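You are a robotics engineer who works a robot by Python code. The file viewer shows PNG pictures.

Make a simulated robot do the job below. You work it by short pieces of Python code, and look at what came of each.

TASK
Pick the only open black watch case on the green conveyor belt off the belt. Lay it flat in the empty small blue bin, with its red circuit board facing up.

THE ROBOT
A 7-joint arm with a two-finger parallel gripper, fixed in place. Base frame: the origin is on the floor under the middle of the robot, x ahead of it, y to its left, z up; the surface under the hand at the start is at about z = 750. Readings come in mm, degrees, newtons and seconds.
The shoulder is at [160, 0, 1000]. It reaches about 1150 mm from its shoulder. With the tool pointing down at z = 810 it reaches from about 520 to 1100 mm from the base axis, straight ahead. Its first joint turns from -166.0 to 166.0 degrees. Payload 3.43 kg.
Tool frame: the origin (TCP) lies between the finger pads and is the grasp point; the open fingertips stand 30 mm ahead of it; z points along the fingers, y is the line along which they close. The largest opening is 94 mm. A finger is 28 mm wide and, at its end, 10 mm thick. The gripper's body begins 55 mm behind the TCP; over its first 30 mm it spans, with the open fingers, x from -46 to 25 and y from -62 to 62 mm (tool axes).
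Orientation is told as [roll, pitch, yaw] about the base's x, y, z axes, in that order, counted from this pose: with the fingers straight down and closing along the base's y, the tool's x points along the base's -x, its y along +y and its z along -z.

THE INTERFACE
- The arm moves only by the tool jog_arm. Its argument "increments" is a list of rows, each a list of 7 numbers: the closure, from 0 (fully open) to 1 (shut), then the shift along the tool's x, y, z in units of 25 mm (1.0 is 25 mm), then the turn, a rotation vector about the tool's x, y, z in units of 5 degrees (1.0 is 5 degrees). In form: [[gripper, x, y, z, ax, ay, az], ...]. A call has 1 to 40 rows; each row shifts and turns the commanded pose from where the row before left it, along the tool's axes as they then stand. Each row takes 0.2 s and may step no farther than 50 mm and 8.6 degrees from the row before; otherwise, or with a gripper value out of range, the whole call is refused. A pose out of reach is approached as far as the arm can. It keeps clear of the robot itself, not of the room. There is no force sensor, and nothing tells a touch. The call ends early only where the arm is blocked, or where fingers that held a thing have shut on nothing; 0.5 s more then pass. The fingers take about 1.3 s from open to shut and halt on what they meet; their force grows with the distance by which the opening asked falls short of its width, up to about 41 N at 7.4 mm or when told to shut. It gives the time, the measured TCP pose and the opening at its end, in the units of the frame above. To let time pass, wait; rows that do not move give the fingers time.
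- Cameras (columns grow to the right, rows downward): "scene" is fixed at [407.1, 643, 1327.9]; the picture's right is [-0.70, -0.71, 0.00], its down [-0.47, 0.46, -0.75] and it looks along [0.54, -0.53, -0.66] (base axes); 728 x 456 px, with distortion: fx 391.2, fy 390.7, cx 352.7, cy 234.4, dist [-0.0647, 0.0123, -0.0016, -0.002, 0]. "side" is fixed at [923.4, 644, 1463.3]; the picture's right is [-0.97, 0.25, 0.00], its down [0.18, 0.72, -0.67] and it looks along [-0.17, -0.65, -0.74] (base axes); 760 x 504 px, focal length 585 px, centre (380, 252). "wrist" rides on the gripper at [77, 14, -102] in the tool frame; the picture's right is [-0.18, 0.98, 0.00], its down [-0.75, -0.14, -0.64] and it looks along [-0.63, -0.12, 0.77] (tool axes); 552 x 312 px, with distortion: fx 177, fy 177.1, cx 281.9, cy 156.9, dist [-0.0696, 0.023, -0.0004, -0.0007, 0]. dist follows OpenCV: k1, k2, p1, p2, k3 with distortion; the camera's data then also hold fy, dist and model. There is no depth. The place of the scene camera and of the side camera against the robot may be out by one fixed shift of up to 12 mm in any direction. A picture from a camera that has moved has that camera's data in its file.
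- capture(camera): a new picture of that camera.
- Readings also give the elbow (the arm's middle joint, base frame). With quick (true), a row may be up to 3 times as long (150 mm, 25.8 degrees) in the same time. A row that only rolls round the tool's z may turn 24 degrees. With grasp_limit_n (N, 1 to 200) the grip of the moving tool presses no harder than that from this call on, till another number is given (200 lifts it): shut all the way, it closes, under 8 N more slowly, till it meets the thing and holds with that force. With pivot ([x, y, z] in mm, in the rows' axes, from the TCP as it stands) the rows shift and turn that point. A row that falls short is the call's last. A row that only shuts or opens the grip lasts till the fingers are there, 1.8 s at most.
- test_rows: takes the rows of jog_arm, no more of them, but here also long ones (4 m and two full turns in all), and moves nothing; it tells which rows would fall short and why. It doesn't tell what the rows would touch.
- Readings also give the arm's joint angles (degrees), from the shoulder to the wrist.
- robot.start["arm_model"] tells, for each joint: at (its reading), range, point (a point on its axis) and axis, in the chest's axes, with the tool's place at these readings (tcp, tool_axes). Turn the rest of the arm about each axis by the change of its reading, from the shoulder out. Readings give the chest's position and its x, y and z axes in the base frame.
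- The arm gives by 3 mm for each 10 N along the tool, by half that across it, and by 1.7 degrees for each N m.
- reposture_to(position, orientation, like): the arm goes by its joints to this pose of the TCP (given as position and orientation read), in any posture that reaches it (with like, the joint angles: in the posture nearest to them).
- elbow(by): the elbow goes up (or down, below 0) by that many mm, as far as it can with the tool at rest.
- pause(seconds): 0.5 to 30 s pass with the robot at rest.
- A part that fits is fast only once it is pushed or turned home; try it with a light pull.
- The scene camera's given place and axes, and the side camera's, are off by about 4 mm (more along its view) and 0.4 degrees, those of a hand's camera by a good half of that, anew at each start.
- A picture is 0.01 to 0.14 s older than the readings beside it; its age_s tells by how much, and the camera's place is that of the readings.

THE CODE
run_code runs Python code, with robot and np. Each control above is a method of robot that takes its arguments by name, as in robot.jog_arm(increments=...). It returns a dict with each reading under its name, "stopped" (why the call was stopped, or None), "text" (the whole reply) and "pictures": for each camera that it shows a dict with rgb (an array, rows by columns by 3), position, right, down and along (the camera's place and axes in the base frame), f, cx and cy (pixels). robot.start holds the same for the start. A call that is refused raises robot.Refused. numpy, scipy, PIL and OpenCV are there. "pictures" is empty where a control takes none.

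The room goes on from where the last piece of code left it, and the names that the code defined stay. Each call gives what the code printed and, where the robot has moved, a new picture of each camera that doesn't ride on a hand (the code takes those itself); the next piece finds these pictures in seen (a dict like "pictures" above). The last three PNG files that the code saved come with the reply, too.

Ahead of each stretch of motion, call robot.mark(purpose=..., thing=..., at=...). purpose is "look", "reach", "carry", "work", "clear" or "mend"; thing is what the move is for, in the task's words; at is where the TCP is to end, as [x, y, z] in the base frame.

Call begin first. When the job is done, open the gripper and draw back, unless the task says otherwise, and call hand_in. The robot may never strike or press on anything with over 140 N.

Request:
begin()

```text
The code runs in /workdir/runs/start0.
time: 0.0
position: [622.4, -63.4, 1046.2]
orientation: [0.0, 0.1, 0.0]
finger_gap: 93.8
joint angles: [7.9, 5.8, 0.0, 122.2, 0.0, 51.9, -7.9]
elbow: [252.8, -13.2, 1490.5]
chest position: [160.4, 0.6, 999.3]
chest axes: [[1.0, 0.0002, -0.0005], [-0.0002, 1.0, 0.0], [0.0005, 0.0, 1.0]]
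at 0 s; pictures: scene, side
```

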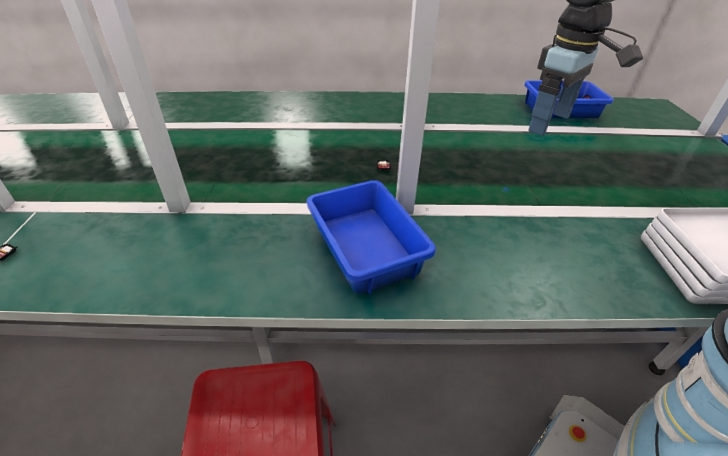

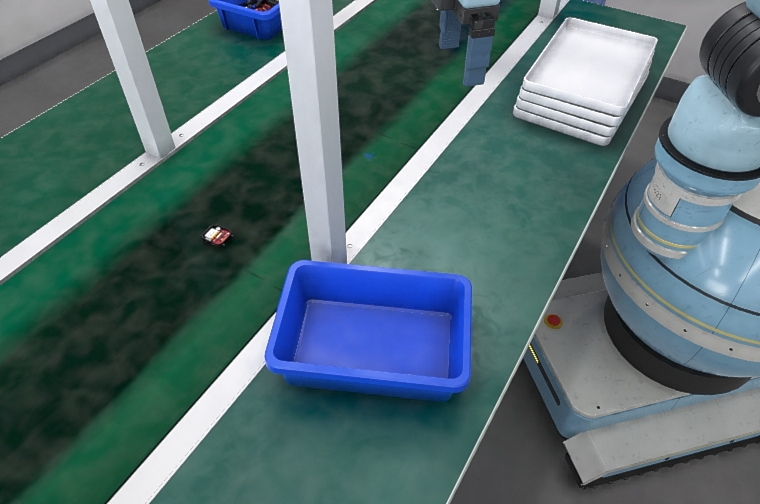

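```python
import numpy as np, cv2
from PIL import Image
s=robot.start
print(s.keys())
for k,v in s.items():
    if k not in('pictures','text'): print(k,v)
for n,p in s['pictures'].items():
    print(n,{k:v for k,v in p.items() if k!='rgb'})
def crop(p,cx,cy,w,h,sc,name):
    im=Image.fromarray(p['rgb']).crop((cx-w,cy-h,cx+w,cy+h)).resize((2*w*sc,2*h*sc),Image.BICUBIC); im.save(name)
crop(s['pictures']['side'],217,236,40,30,12,'a.png')
crop(s['pictures']['scene'],383,165,40,30,12,'b.png')
```

```text
dict_keys(['stopped', 'text', 'time', 'position', 'orientation', 'finger_gap', 'joint angles', 'elbow', 'chest position', 'chest axes', 'pictures', 'arm_model'])
stopped None
time 0.0
position [622.4, -63.4, 1046.2]
orientation [0.0, 0.1, 0.0]
finger_gap 93.8
joint angles [7.9, 5.8, 0.0, 122.2, 0.0, 51.9, -7.9]
elbow [252.8, -13.2, 1490.5]
chest position [160.4, 0.6, 999.3]
chest axes [[1.0, 0.0002, -0.0005], [-0.0002, 1.0, 0.0], [0.0005, 0.0, 1.0]]
arm_model {'at': [7.86, 5.8, -0.01, 122.25, 0.0, 51.95, -7.88], 'range': [[-164.0, 164.0], [-84.0, 118.0], [-147.0, 147.0], [2.0, 147.0], [-164.0, 164.0], [-115.0, 115.0], [-172.0, 172.0]], 'point': [[-0.4, 0.0, -158.4], [-0.5, 0.0, 1.6], [14.4, -2.1, 150.3], [91.4, -12.7, 492.9], [227.9, -31.6, 439.6], [462.3, -64.0, 254.5], [462.3, -64.0, 184.5]], 'axis': [[0.0005, 0.0, -1.0], [0.1367, 0.9906, 0.0001], [0.0997, -0.0138, 0.9949], [0.1369, 0.9906, 0.0001], [0.7804, -0.1078, -0.6159], [0.1369, 0.9906, 0.0], [0.0006, -0.0001, -1.0]], 'slides': [False, False, False, False, False, False, False], 'tcp': [462.4, -64.0, 49.5], 'tool_axes': [[-1.0, -0.0003, -0.0006], [-0.0003, 1.0, -0.0001], [0.0006, -0.0001, -1.0]]}
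scene {'position': array([ 407.1,  643. , 1327.9]), 'right': array([-0.7003, -0.7139,  0.    ]), 'down': array([-0.4713,  0.4623, -0.7511]), 'along': array([ 0.5362, -0.526 , -0.6602]), 'f': 391.2, 'cx': 352.7, 'cy': 234.4, 'fy': 390.7, 'dist': array([-0.0647,  0.0123, -0.0016, -0.002 ,  0.    ]), 'model': 'radial', 'age_s': 0.106}
wrist {'position': array([ 547.1,  -48.4, 1148.7]), 'right': array([1.843e-01, 9.829e-01, 1.000e-04]), 'down': array([ 0.7537, -0.1415,  0.6419]), 'along': array([ 0.6308, -0.1182, -0.7669]), 'f': 177.0, 'cx': 281.9, 'cy': 156.9, 'fy': 177.1, 'dist': array([-0.0696,  0.023 , -0.0004, -0.0007,  0.    ]), 'model': 'radial', 'age_s': 0.09}
side {'position': array([ 923.4,  644. , 1463.3]), 'right': array([-0.9687,  0.2483,  0.    ]), 'down': array([ 0.1847,  0.7206, -0.6682]), 'along': array([-0.1659, -0.6473, -0.7439]), 'f': 584.9, 'cx': 380.0, 'cy': 252.0, 'age_s': 0.112}
at 0 s; pictures: a.png, b.png
```

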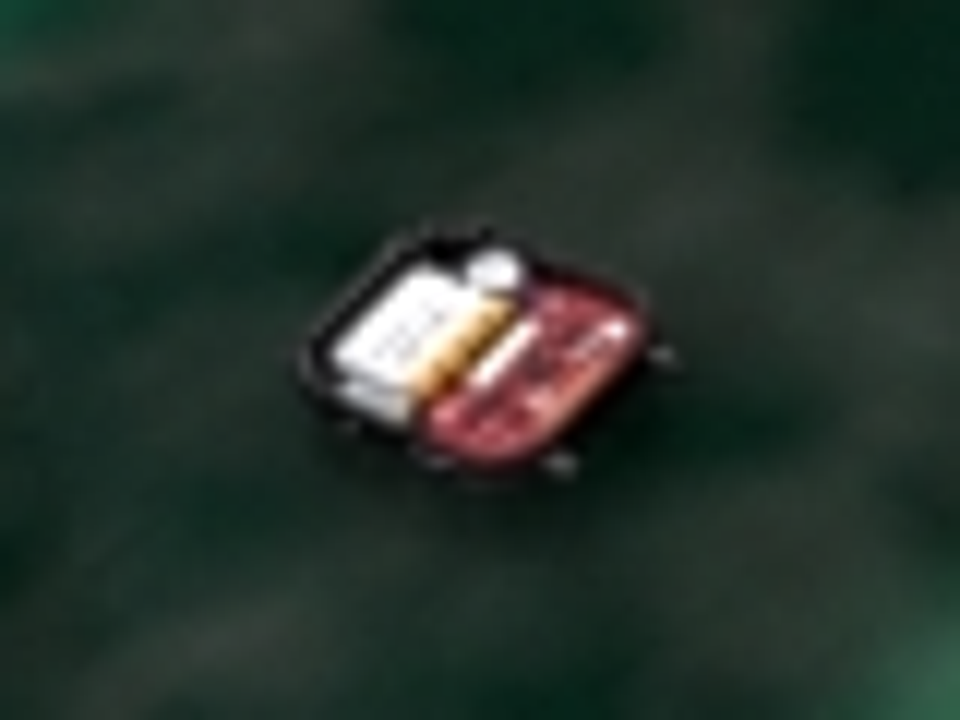

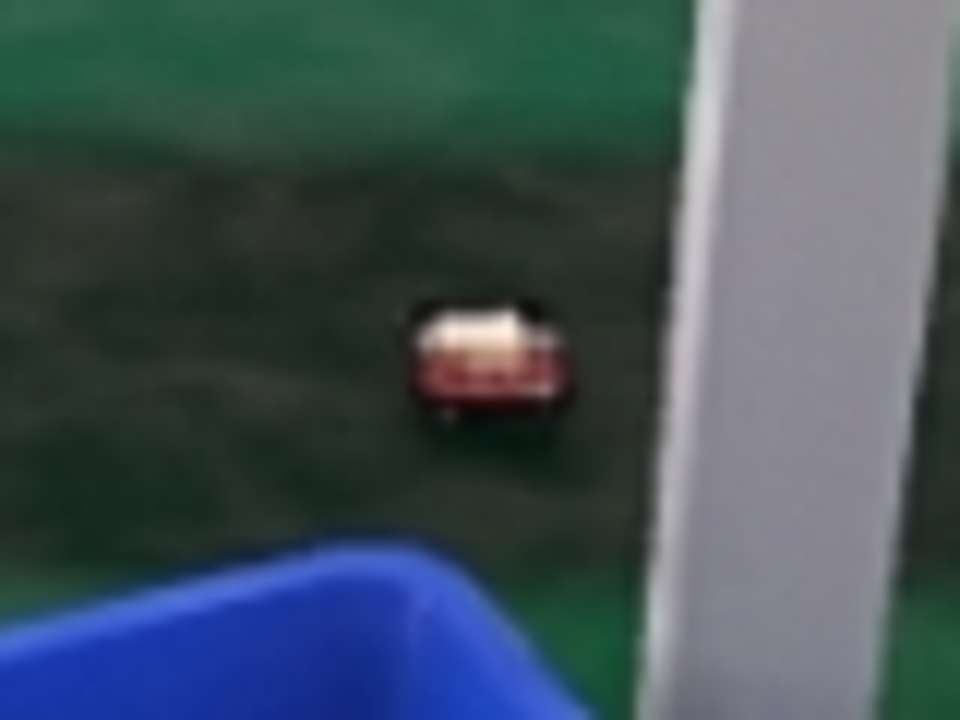

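```python
def ray(p,u,v):
    K=np.array([[p['f'],0,p['cx']],[0,p.get('fy',p['f']),p['cy']],[0,0,1]])
    d=np.array(p.get('dist',np.zeros(5)),float)
    x,y=cv2.undistortPointsIter(np.array([[[u,v]]],float),K,d,None,None,(3,100,1e-9))[0,0]
    r=x*np.array(p['right'])+y*np.array(p['down'])+np.array(p['along'])
    return np.array(p['position'],float),r/np.linalg.norm(r)
def onz(p,u,v,z):
    o,r=ray(p,u,v); return o+r*(z-o[2])/r[2]
def proj(p,X):
    X=np.atleast_2d(np.array(X,float))-p['position']
    C=np.stack([X@p['right'],X@p['down'],X@p['along']],1)
    K=np.array([[p['f'],0,p['cx']],[0,p.get('fy',p['f']),p['cy']],[0,0,1]])
    d=np.array(p.get('dist',np.zeros(5)),float)
    return cv2.projectPoints(C,np.zeros(3),np.zeros(3),K,d)[0][:,0]
def tri(*obs):
    A=np.zeros((3,3));b=np.zeros(3);rs=[]
    for p,u,v in obs:
        o,r=ray(p,u,v);M=np.eye(3)-np.outer(r,r);A+=M;b+=M@o;rs.append((o,M))
    X=np.linalg.solve(A,b)
    return X.round(1),[round(float(np.linalg.norm(M@(X-o))),1) for o,M in rs]
P={}
for c in('scene','side','wrist'):
    r=robot.capture(camera=c); P[c]=r['pictures'][c]; print(r.get('time'), r['text'][:200])
S=s['pictures']
print(tri((S['side'],216.5,235.5),(S['scene'],383.5,164.5)))
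Image.fromarray(P['wrist']['rgb']).resize((1656,936),Image.BICUBIC).save('w.png')
Image.fromarray(P['side']['rgb']).resize((1520,1008),Image.BICUBIC).save('a.png')
Image.fromarray(P['scene']['rgb']).resize((1456,912),Image.BICUBIC).save('b.png')
```

```text
None taken
None taken
None taken
(array([1020.3,  -76.8,  756.8]), [1.9, 1.9])
at 0 s; pictures: w.png, a.png, b.png
```

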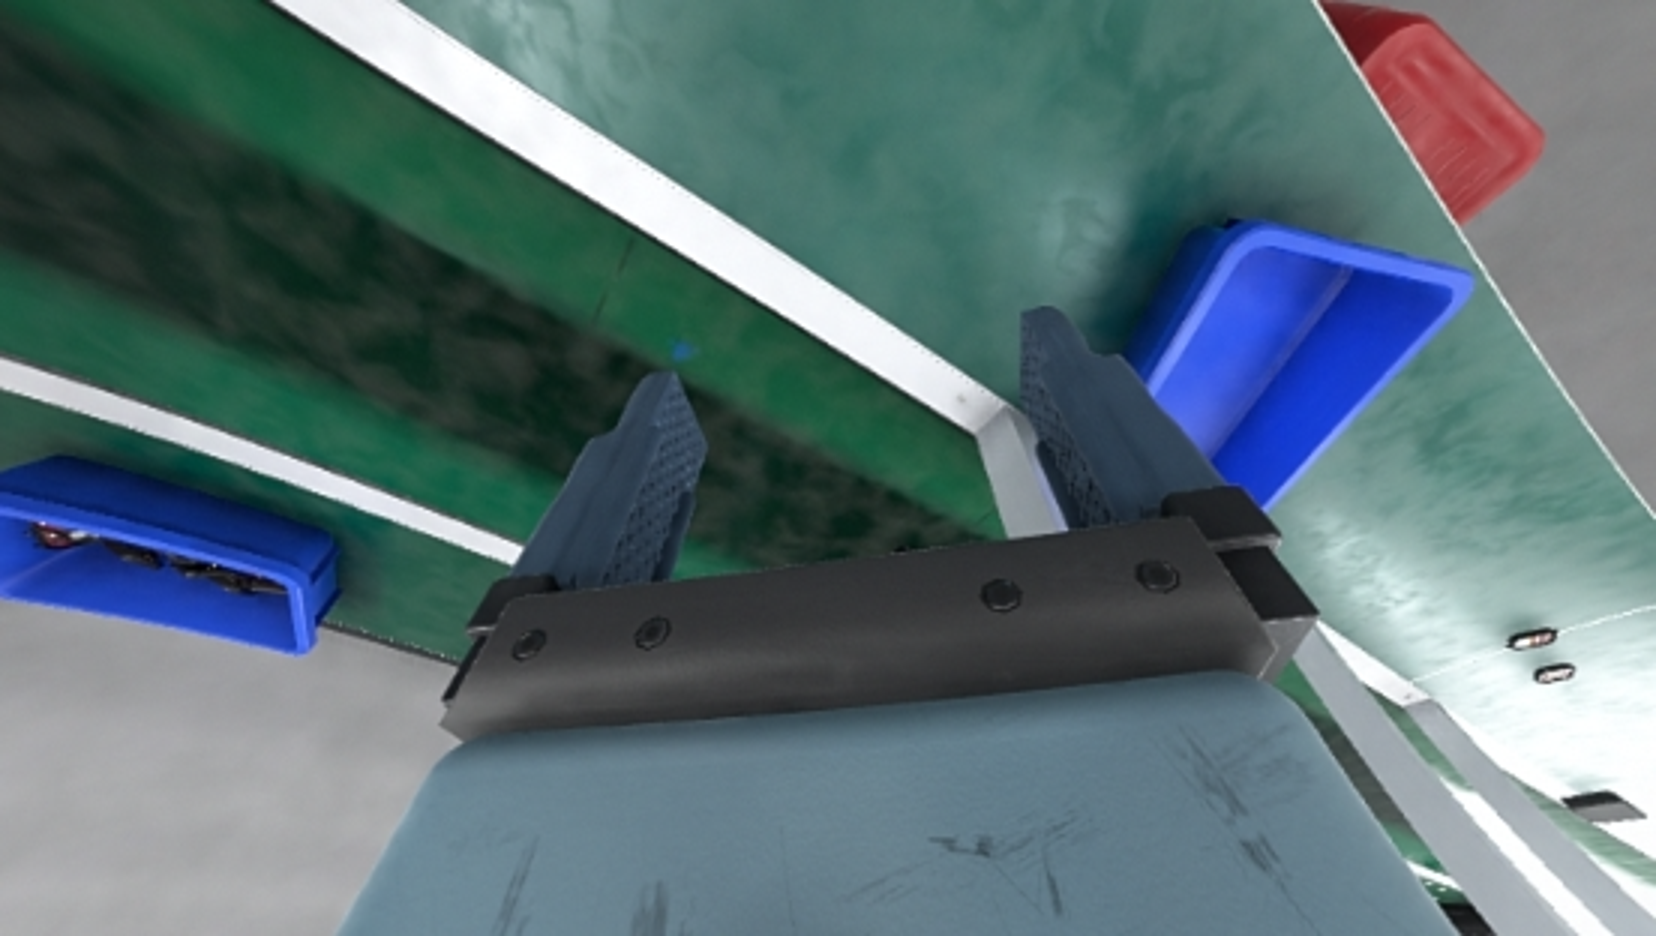

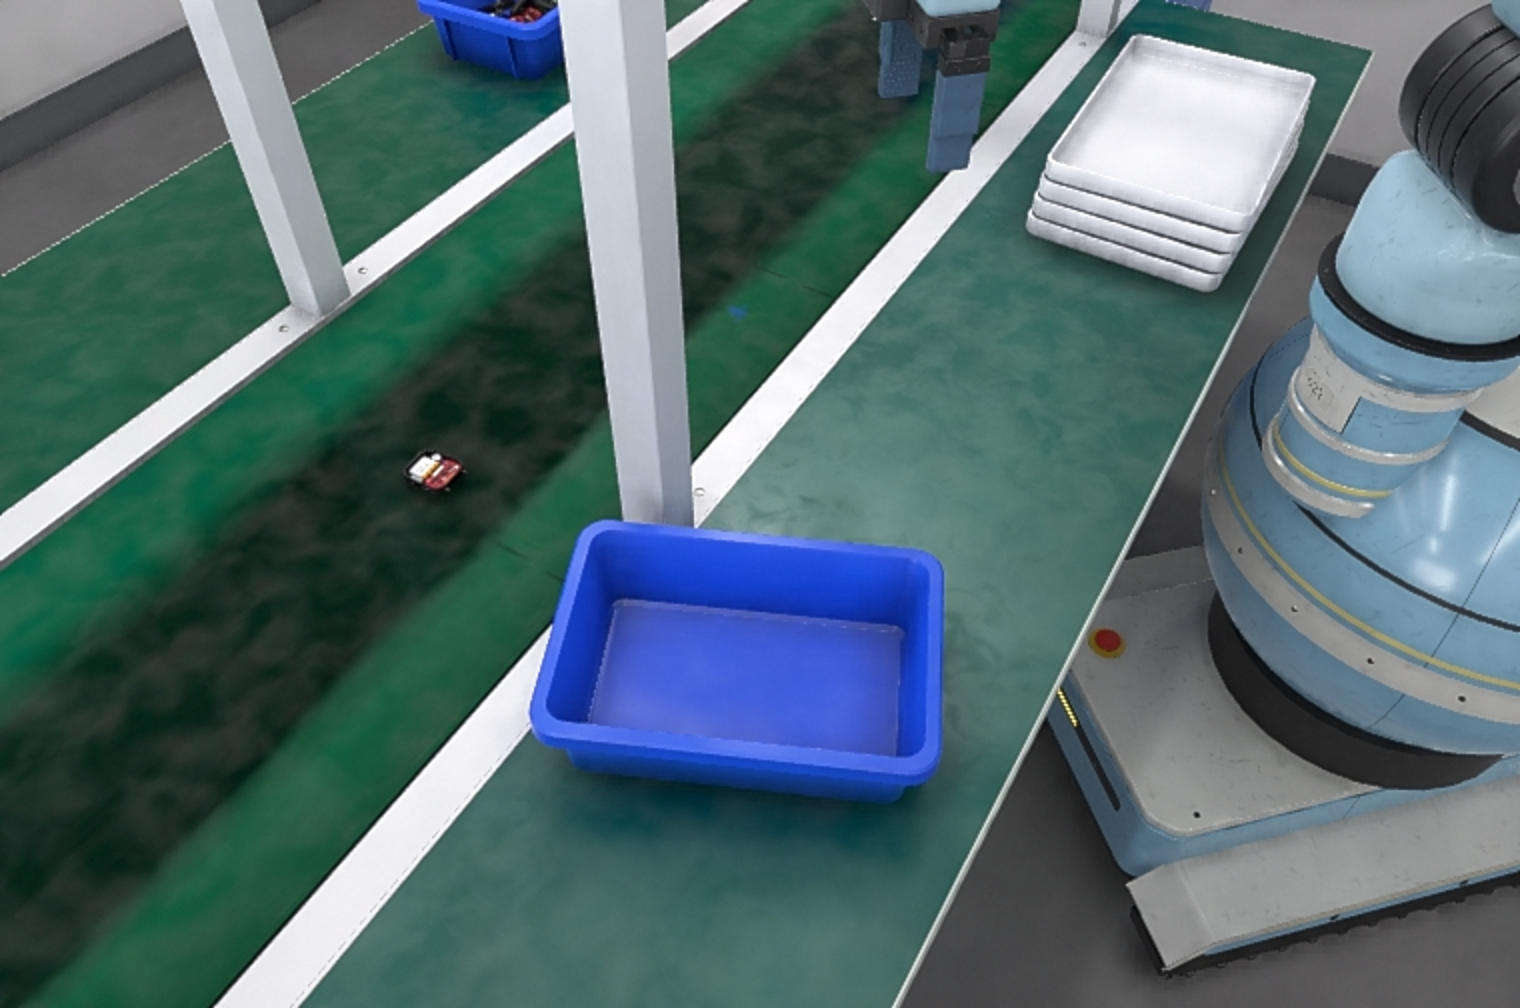

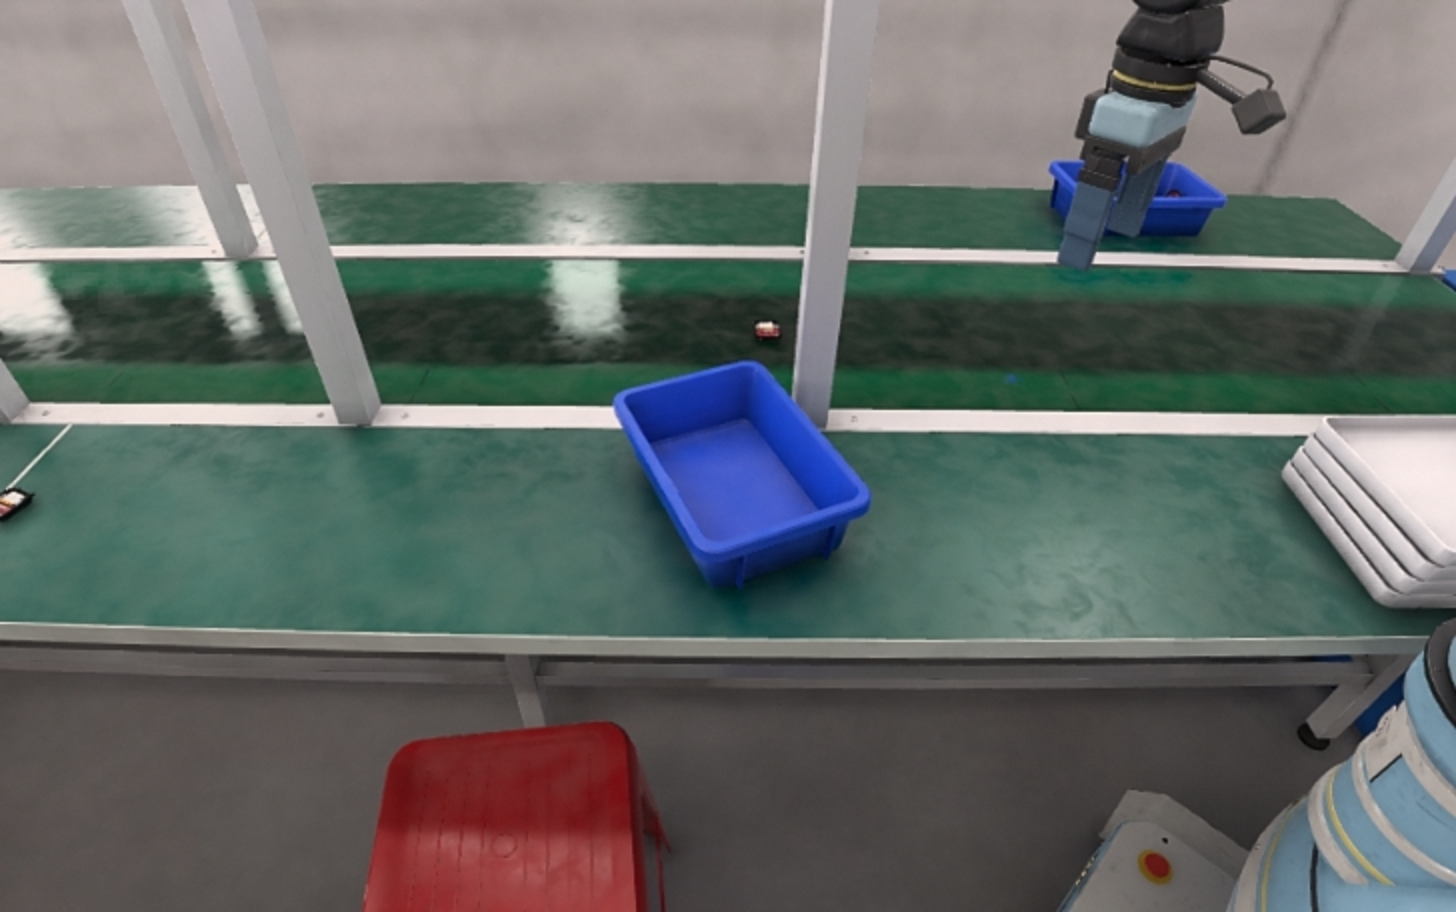

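```python
def grid(p,x0,y0,x1,y1,sc,name,step=10,pts=None,gain=1.0):
    im=Image.fromarray(p['rgb']).crop((x0,y0,x1,y1)).resize(((x1-x0)*sc,(y1-y0)*sc),Image.BICUBIC)
    a=np.array(im)
    if gain!=1.0: a=(255*(a/255.)**(1/gain)).astype(np.uint8)
    a=np.ascontiguousarray(a)
    for x in range((x0//step+1)*step,x1,step):
        X=int((x-x0+.5)*sc); cv2.line(a,(X,0),(X,8),(255,255,0),1); cv2.putText(a,str(x),(X-12,22),0,0.4,(255,255,0),1)
        for y in range((y0//step+1)*step,y1,step):
            Y=int((y-y0+.5)*sc); cv2.circle(a,(X,Y),1,(255,255,0),-1)
    for y in range((y0//step+1)*step,y1,step):
        Y=int((y-y0+.5)*sc); cv2.putText(a,str(y),(2,Y+4),0,0.4,(255,255,0),1)
    if pts is not None:
        for u,v in pts: cv2.drawMarker(a,(int((u-x0+.5)*sc),int((v-y0+.5)*sc)),(255,0,255),cv2.MARKER_CROSS,10,1)
    Image.fromarray(a).save(name)
grid(P['side'],250,200,490,410,5,'a.png')
grid(P['scene'],295,150,445,300,7,'b.png')
grid(P['wrist'],290,60,510,200,6,'w.png')
```

```text
at 0 s; pictures: a.png, b.png, w.png
```

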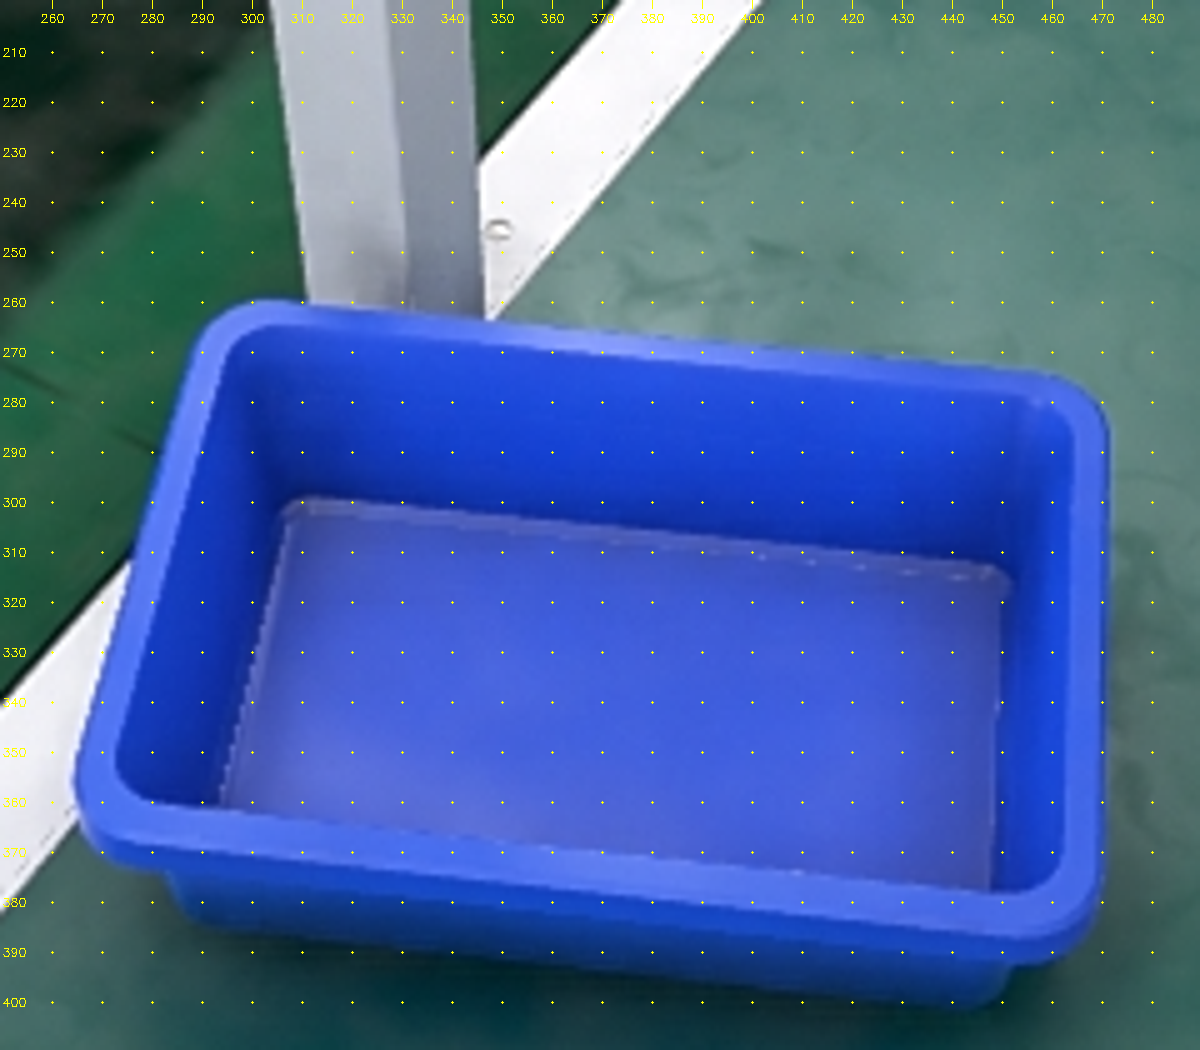

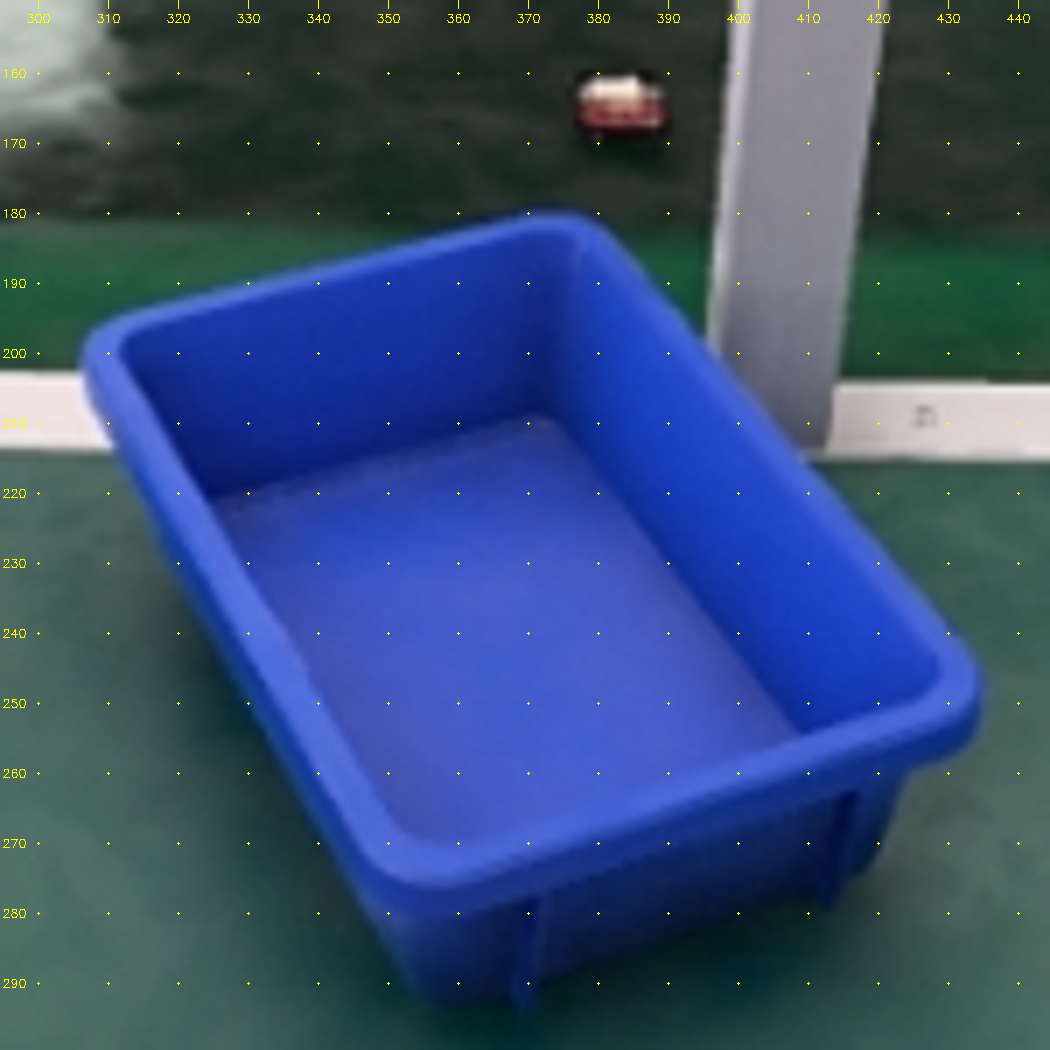

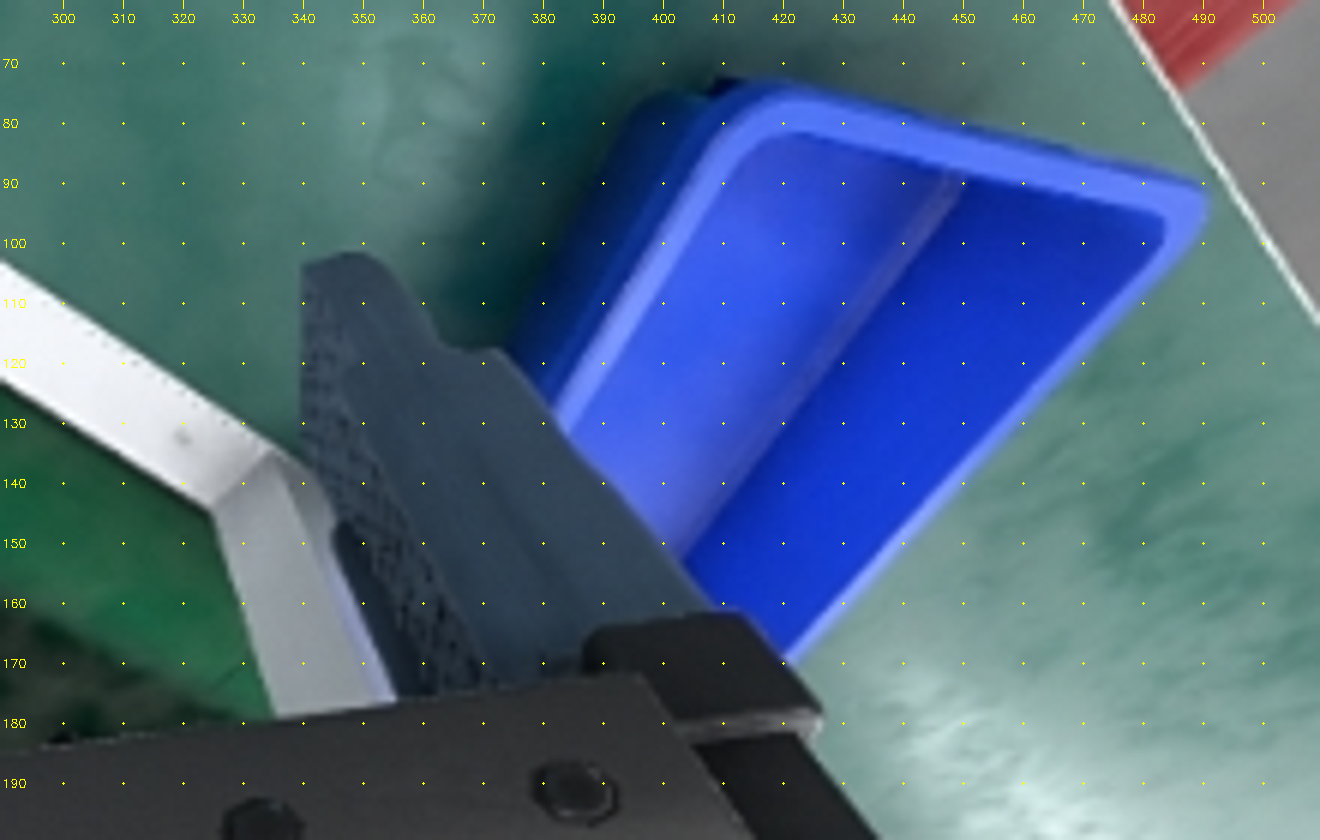

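```python
sd,sc,wr=P['side'],P['scene'],P['wrist']
print('screw',tri((sd,349.3,245.5),(sc,426.7,209)),tri((sd,349.3,245.5),(sc,426.7,209),(wr,320,132.3)),onz(wr,320,132.3,752))
print('blue',tri((sd,368.5,156),(sc,505,189)),tri((sd,368.5,156),(sc,505,189),(wr,227,116.7)),onz(wr,227,116.7,750))
print('post wrist',onz(wr,325,144.5,753),onz(wr,334.5,135,753))
print('post side',onz(sd,346.5,262,753),'scene',onz(sc,412.5,214,753))
print('rim', tri((sd,296,264),(sc,378,182)),tri((sd,465,279),(sc,432,246)),tri((sd,463,381),(sc,352,273)),tri((sd,271,362),(sc,309,199)))
print('floor',tri((sd,308,299.5),(sc,372,208.5)))
print('fingers', proj(sd,[[622.4,-63.4+52,1016.2],[622.4,-63.4-52,1016.2]]),proj(sc,[[622.4,-63.4+52,1016.2],[622.4,-63.4-52,1016.2]]))
tips=[[622.4+a,-63.4+b,1016.2] for a in(-14,14) for b in(-57,-47,47,57)]
grid(sd,420,0,520,100,9,'a.png',pts=proj(sd,tips))
grid(sc,510,30,650,150,8,'b.png',pts=proj(sc,tips))
grid(wr,170,80,420,200,6,'w.png',pts=proj(wr,tips))
```

```text
screw (array([810.7,   1.7, 758.5]), [2.0, 2.0]) (array([809.1,   2.7, 758. ]), [2.2, 3.2, 3.6]) [809.03618675   4.47949176 752.        ]
blue (array([ 724.2, -221.9,  752.2]), [1.3, 1.3]) (array([ 723.1, -220.5,  752.3]), [1.6, 2.0, 2.4]) [ 721.79635067 -220.02067511  750.        ]
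post wrist [850.64140408  16.05345382 753.        ] [823.79100877  42.14158801 753.        ]
post side [822.53353107  33.49702145 753.        ] scene [827.00556714  32.3238446  753.        ]
rim (array([903.4,  77.6, 825.4]), [3.0, 3.0]) (array([680.6, 172.2, 835.2]), [2.7, 2.7]) (array([737.4, 322.1, 833.3]), [1.4, 1.4]) (array([959.1, 234.9, 829.7]), [2.1, 2.1])
floor (array([895.5, 102.1, 767.7]), [1.7, 1.7])
fingers [[473.40930617  85.88847166]
 [448.93568116  48.53397195]] [[534.96527236 136.35905827]
 [559.44238089 118.78621449]]
at 0 s; pictures: a.png, b.png, w.png
```

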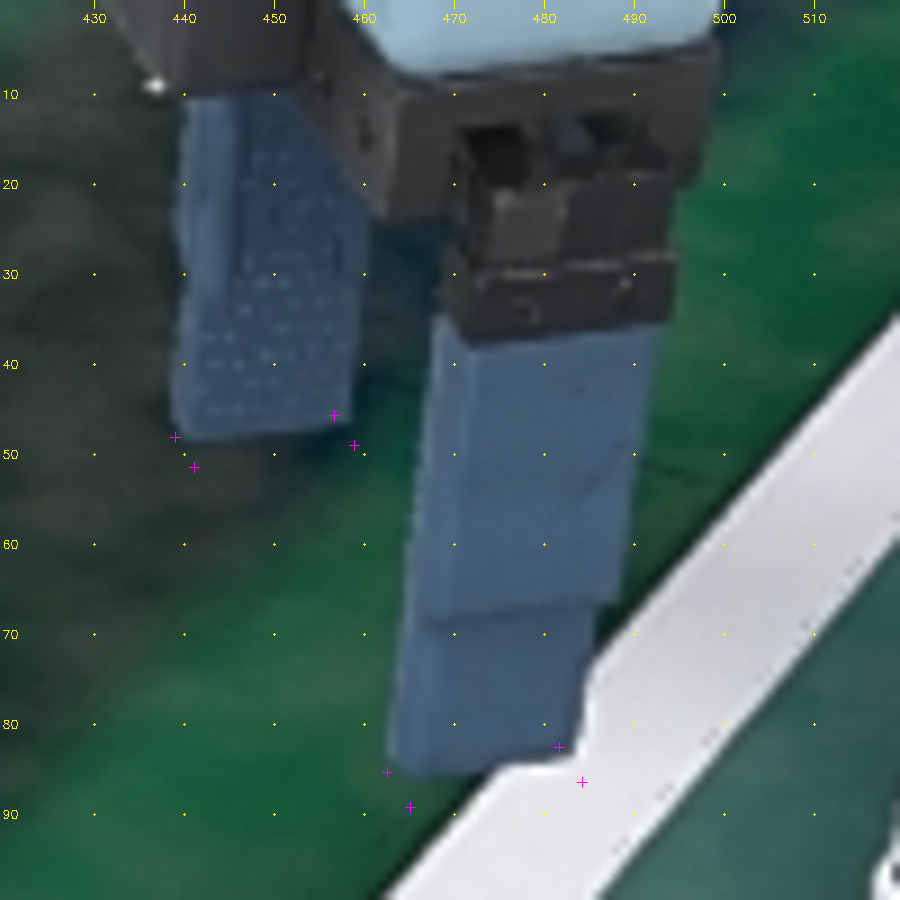

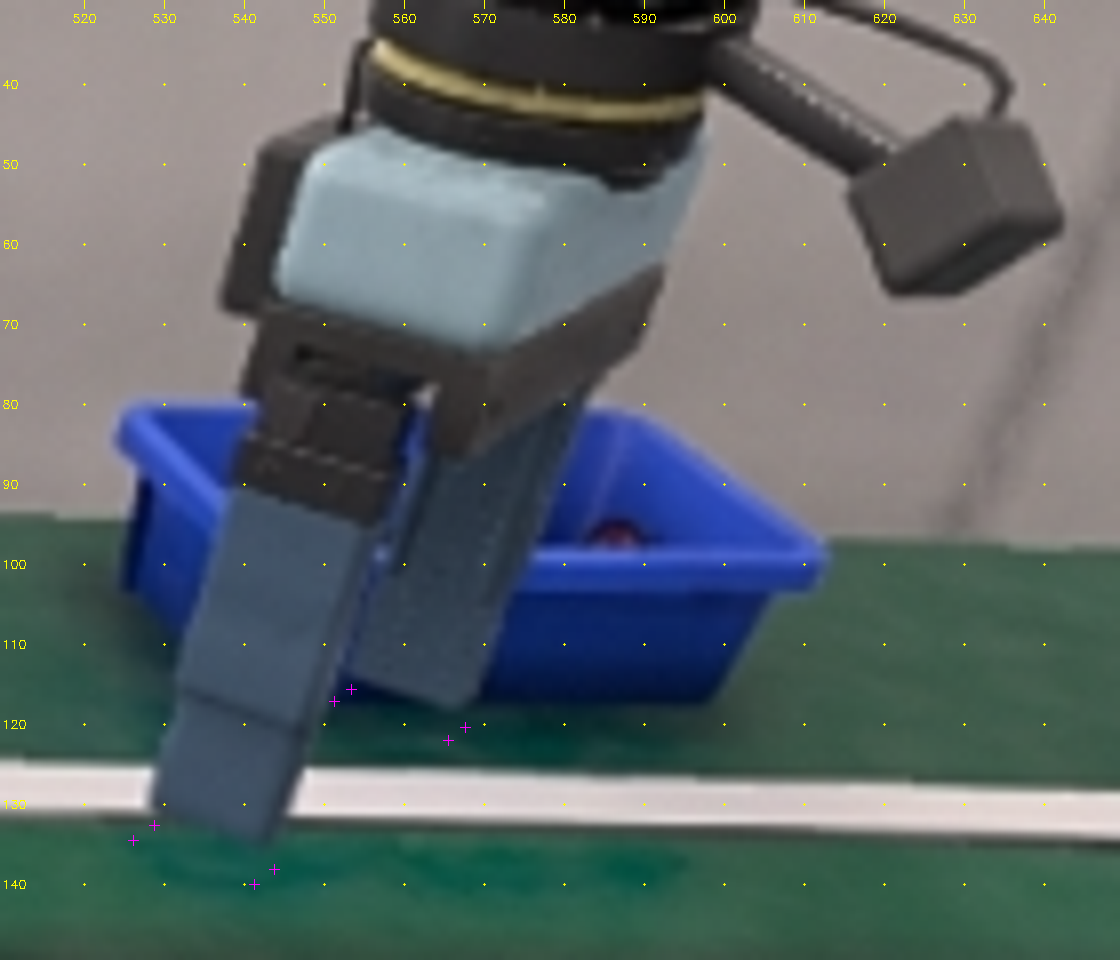

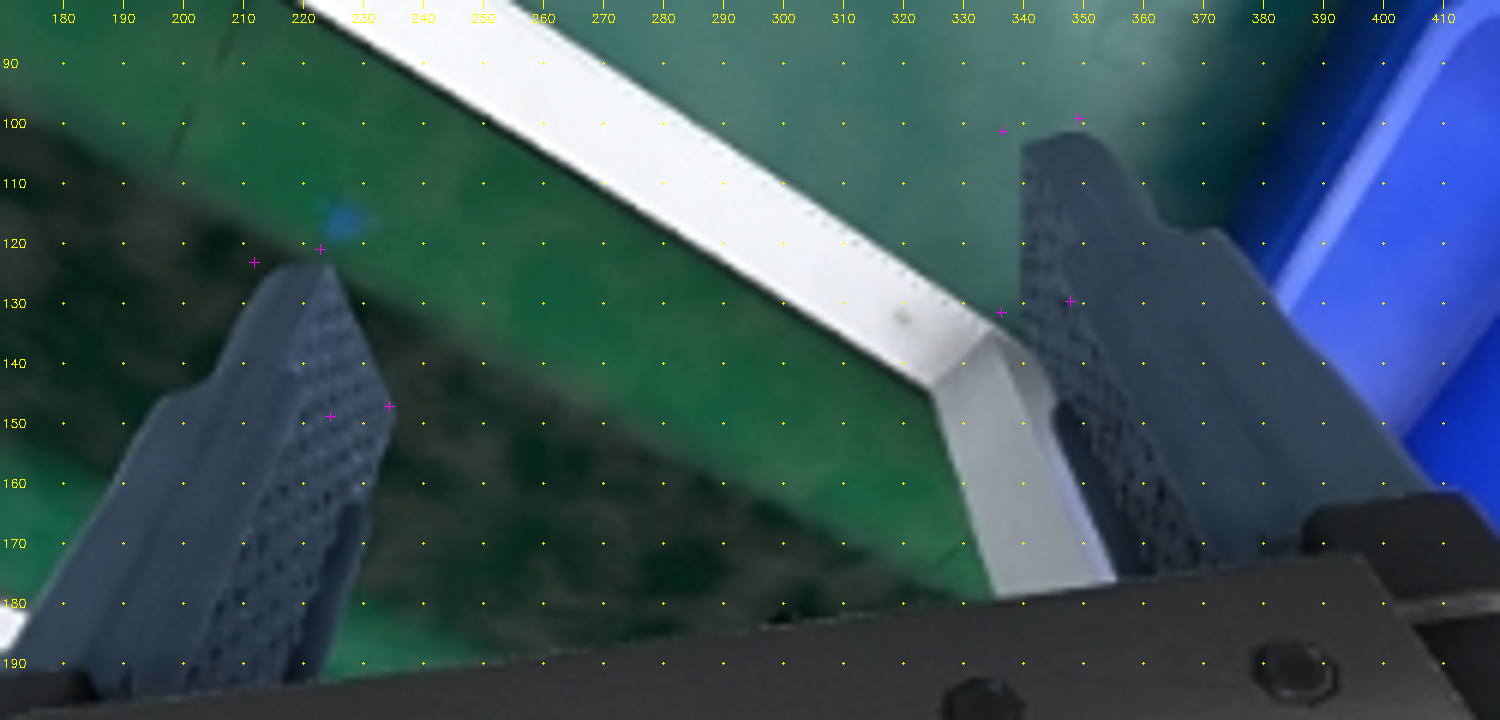

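```python
obs=[((636.4,-6.4,1016.2),(465.6,85.6),(528.3,130.5)),((608.4,-6.4,1016.2),(483.8,83.4),(543,135.3)),((608.4,-110.4,1016.2),(458.4,46.5),(567.2,118.6))]
for X,a,b in obs:
    T,e=tri((sd,*a),(sc,*b)); print(T-X,e)
def shifted(p,d):
    q=dict(p); q['position']=np.array(p['position'])+d; return q
def ortho(p,cx,cy,z,half,res,gain=1.0,step=10):
    n=int(2*half*res)
    ii,jj=np.meshgrid(np.arange(n),np.arange(n),indexing='ij')
    X=cx+half-(ii+.5)/res; Y=cy+half-(jj+.5)/res   # up = +x, left = +y
    uv=proj(p,np.stack([X.ravel(),Y.ravel(),np.full(X.size,z)],1)).astype(np.float32)
    a=cv2.remap(p['rgb'],uv[:,0].reshape(n,n),uv[:,1].reshape(n,n),cv2.INTER_CUBIC)
    a=np.ascontiguousarray((255*(a/255.)**(1/gain)).astype(np.uint8))
    for x in range(int((cx-half)//step+1)*step,int(cx+half),step):
        I=int((cx+half-x)*res); cv2.putText(a,str(x),(2,I+4),0,0.4,(255,255,0),1)
        for y in range(int((cy-half)//step+1)*step,int(cy+half),step):
            J=int((cy+half-y)*res); cv2.circle(a,(J,I),1,(255,255,0),-1)
    for y in range(int((cy-half)//step+1)*step,int(cy+half),step):
        J=int((cy+half-y)*res); cv2.putText(a,str(y),(J-12,12),0,0.4,(255,255,0),1)
    return a
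Image.fromarray(np.hstack([ortho(sd,1020,-77,757,45,7,1.8),ortho(sc,1020,-77,757,45,7,1.8)])).save('a.png')
Image.fromarray(np.hstack([ortho(sd,820,180,831,200,1.8,1,50),ortho(sc,820,180,831,200,1.8,1,50)])).save('b.png')
```

```text
[-0.6 -1.1  6.3] [1.2, 1.2]
[ 0.9 -1.   6.5] [1.9, 1.9]
[ 0.3 -2.   4.7] [1.5, 1.5]
at 0 s; pictures: a.png, b.png
```

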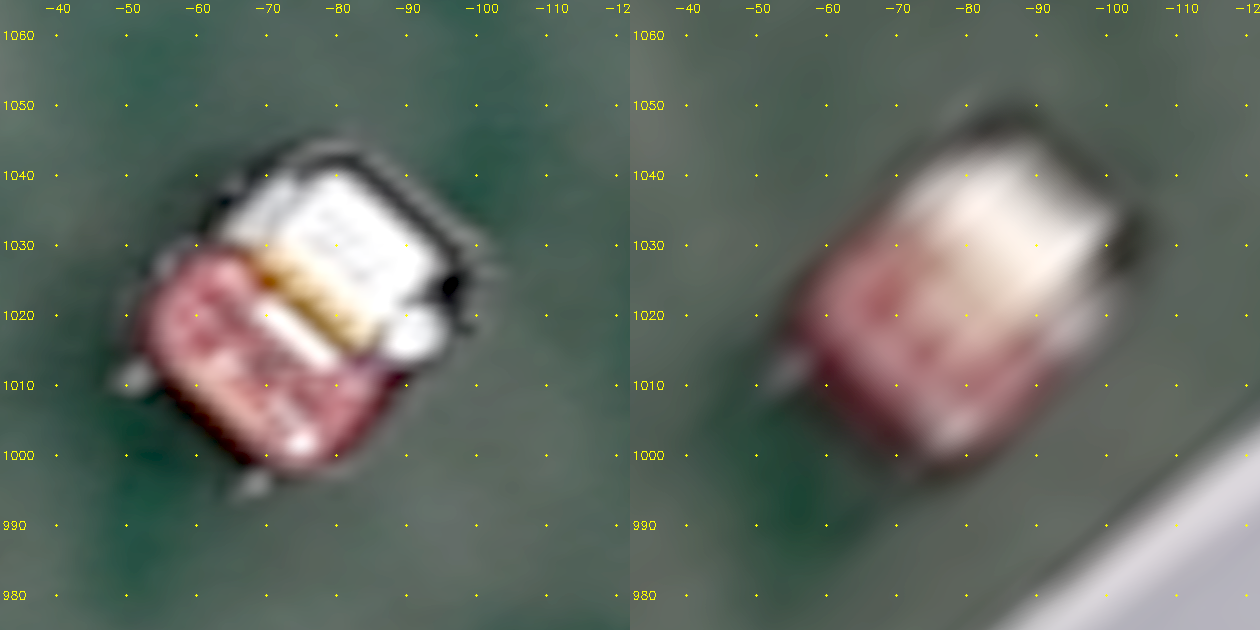

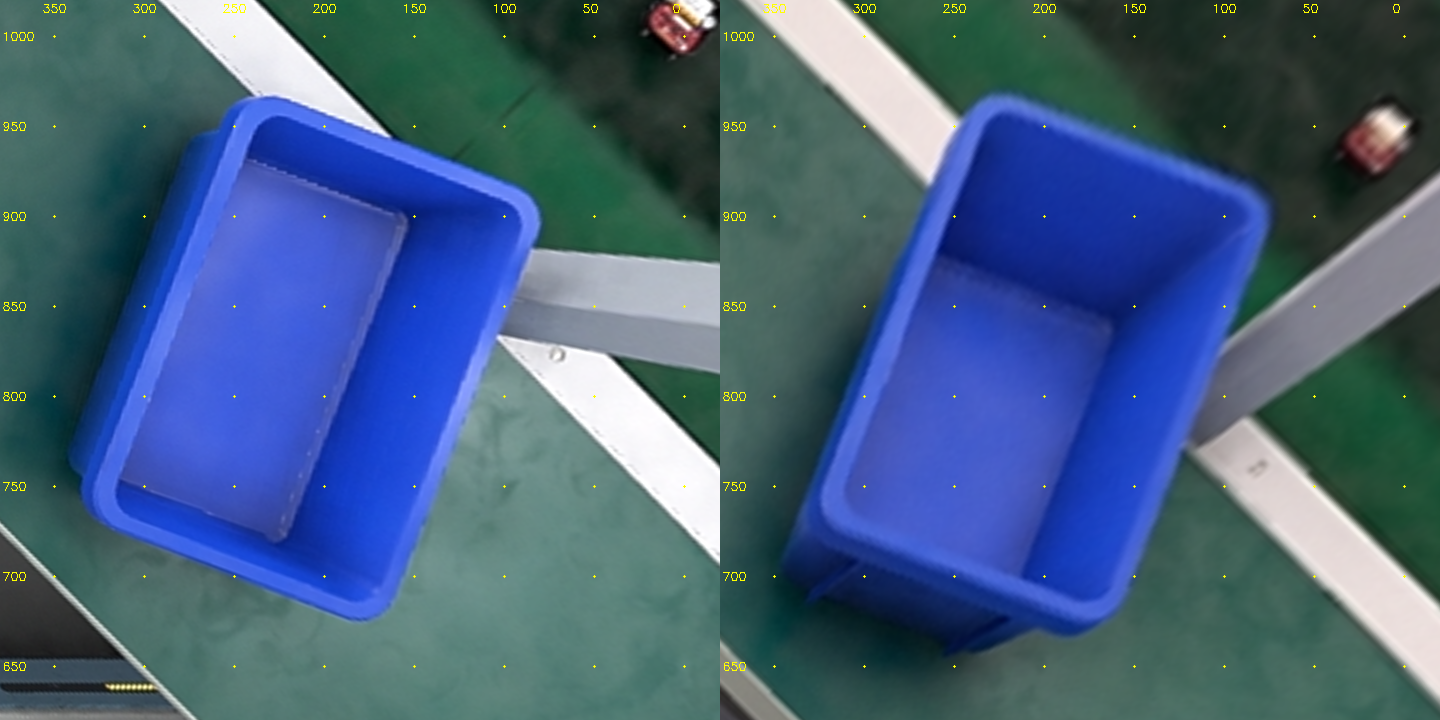

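```python
from scipy.spatial.transform import Rotation as Rot
from scipy.interpolate import CubicSpline, PchipInterpolator
R0=np.diag([-1.,1,-1])
def Rof(o): return Rot.from_euler('xyz',o,degrees=True).as_matrix()@R0
cur={'p':np.array(s['position'],float),'o':np.array([0,0,0.]),'g':0.0}
def plan(wps,vmax=38,amax=12,n=None):
    # wps: (pos, rpy, grip); smooth path from the commanded pose
    A=np.array([np.r_[cur['p'],cur['o'],cur['g']]]+[np.r_[p,o,g] for p,o,g in wps],float)
    d=np.maximum(np.linalg.norm(np.diff(A[:,:3],axis=0),axis=1),1e-3)
    t=np.r_[0,np.cumsum(d)]; f=PchipInterpolator(t,A)
    tt=np.linspace(0,t[-1],2000); Q=f(tt)
    ds=np.maximum(np.linalg.norm(np.diff(Q[:,:3],axis=0),axis=1),5.5*np.linalg.norm(np.diff(Q[:,3:6],axis=0),axis=1))
    L=np.r_[0,np.cumsum(ds)]
    k=1
    while True:
        v=np.minimum(vmax,amax*np.minimum(np.arange(k)+.5,np.arange(k)[::-1]+.5))
        if v.sum()>=L[-1]: break
        k+=1
    ss=np.cumsum(v)/v.sum()*L[-1]
    Q=np.vstack([A[0],f(np.interp(ss,L,tt))])
    rows=[]
    for a,b in zip(Q[:-1],Q[1:]):
        Ra,Rb=Rof(a[3:6]),Rof(b[3:6])
        rows.append([float(np.clip(b[6],0,1))]+list(Ra.T@(b[:3]-a[:3])/25)+list(Rot.from_matrix(Ra.T@Rb).as_rotvec(degrees=True)/5))
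    return [[float(x) for x in r] for r in rows],Q
def go(rows,Q,**kw):
    r=robot.jog_arm(increments=rows,**kw)
    cur.update(p=Q[-1,:3].copy(),o=Q[-1,3:6].copy(),g=float(Q[-1,6]))
    print(r['text']); return r
post=np.array([[850.6,12],[821,40],[851,71],[881,42]])
def dpost(xy):
    best=1e9
    for a,b in zip(post,np.roll(post,-1,0)):
        t=np.clip((xy-a)@(b-a)/((b-a)@(b-a)),0,1); best=min(best,np.linalg.norm(xy-a-t*(b-a)))
    return best
hand=np.array([[x,y,-80] for x in(-50,-10,30) for y in(-65,0,65)]+[[x,y,-115] for x in(60,112) for y in(-8,42)],float)
def clear(Q): return [int(min(dpost((q[:3]+Rof(q[3:6])@h)[:2]) for h in hand)) for q in Q]
Rs=Rof([0,0.05,0]); 
camT={k:Rs.T@np.array(wr[k]) for k in('right','down','along')}; camT['position']=Rs.T@(wr['position']-np.array(s['position']))
def wcam(p,o):
    q=dict(wr);R=Rof(o)
    for k in('right','down','along'): q[k]=R@camT[k]
    q['position']=np.array(p)+R@camT['position']; return q
for p,o in(([880,-125,915],[0,0,-22]),([920,-120,890],[0,0,-28]),([940,-115,890],[0,0,-30]),([1020,-76,825],[0,0,-41])):
    print(p,o,proj(wcam(p,o),[1020,-76,752]))
rows,Q=plan([([790,-115,965],[0,0,-12],0.1),([940,-115,890],[0,0,-30],0.25)])
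print(len(rows),clear(Q)); print(robot.test_rows(increments=rows)['text'])
rows2,Q2=plan([([790,-115,965],[0,0,-12],0.1),([940,-115,890],[0,0,-30],0.25),([1020,-76,825],[0,0,-41],.25),([1020,-76,775],[0,0,-41],.25)])
print(clear(Q2)); print(robot.test_rows(increments=rows2))
```

```text
[880, -125, 915] [0, 0, -22] [[346.96830218 133.51687643]]
[920, -120, 890] [0, 0, -28] [[344.87726994 119.55273103]]
[940, -115, 890] [0, 0, -30] [[337.01339623 110.08033406]]
[1020, -76, 825] [0, 0, -41] [[281.0323837  105.32541091]]
13 [153, 149, 137, 119, 102, 87, 74, 73, 66, 55, 61, 40, 36, 37]
every row is in reach
[153, 149, 137, 120, 103, 89, 76, 73, 66, 56, 63, 41, 39, 52, 66, 70, 70, 70, 70]
{'stopped': None, 'text': 'every row is in reach', 'every row is in reach': '', 'pictures': {}}
at 0 s; pictures: scene, side
```

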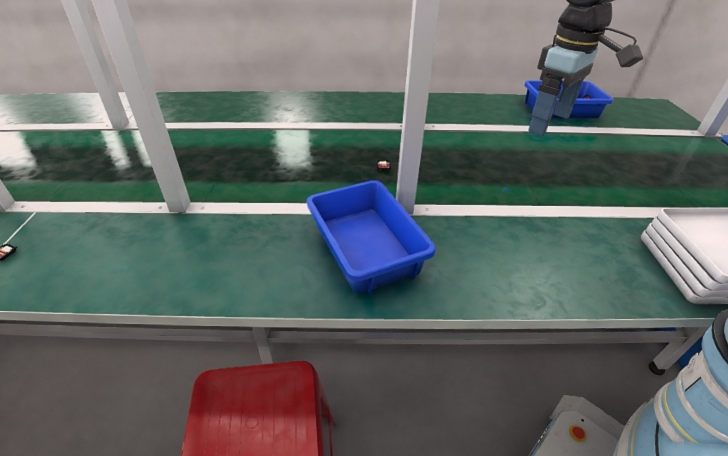

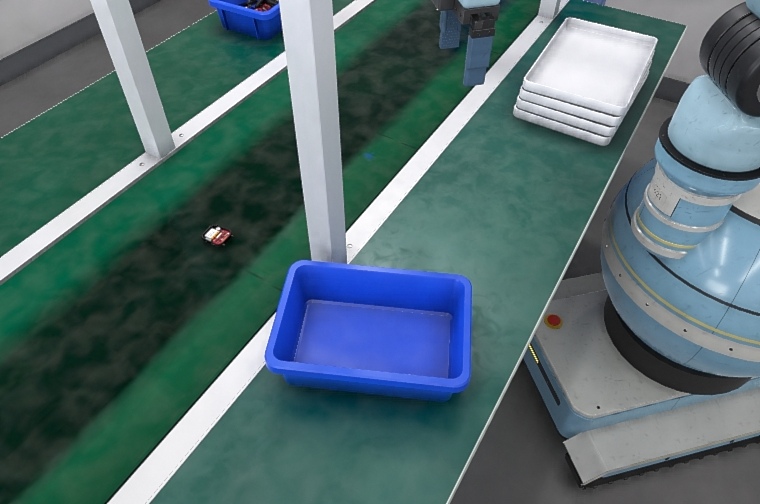

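```python
rows,Q=plan([([790,-110,960],[0,0,-4],0.0),([940,-118,885],[0,0,-14],0.0)])
print(len(rows),clear(Q),proj(wcam(Q[-1,:3],Q[-1,3:6]),[1020,-76,752]))
assert min(clear(Q))>55
robot.mark(purpose='reach',thing='open black watch case',at=[940,-118,885])
r1=go(rows,Q)
W1=robot.capture(camera='wrist')['pictures']['wrist']
Image.fromarray(W1['rgb']).resize((1656,936),Image.BICUBIC).save('w.png')
```

```text
13 [153, 149, 137, 118, 98, 82, 66, 61, 61, 60, 64, 72, 64, 62] [[328.6425539  123.71157728]]
time: 3.8
position: [939.8, -118.7, 886.5]
orientation: [-0.2, 0.3, -13.8]
finger_gap: 93.8
joint angles: [6.6, 47.9, -3.5, 75.8, 3.1, 56.7, 3.1]
elbow: [552.2, -49.7, 1301.1]
joints allow a turn about the tool's z of: [200.0, -210.0]
chest position: [160.7, 0.6, 999.3]
chest axes: [[1.0, 0.0002, -0.0008], [-0.0002, 1.0, 0.0], [0.0008, 0.0, 1.0]]
at 4 s; pictures: scene, side, w.png
```

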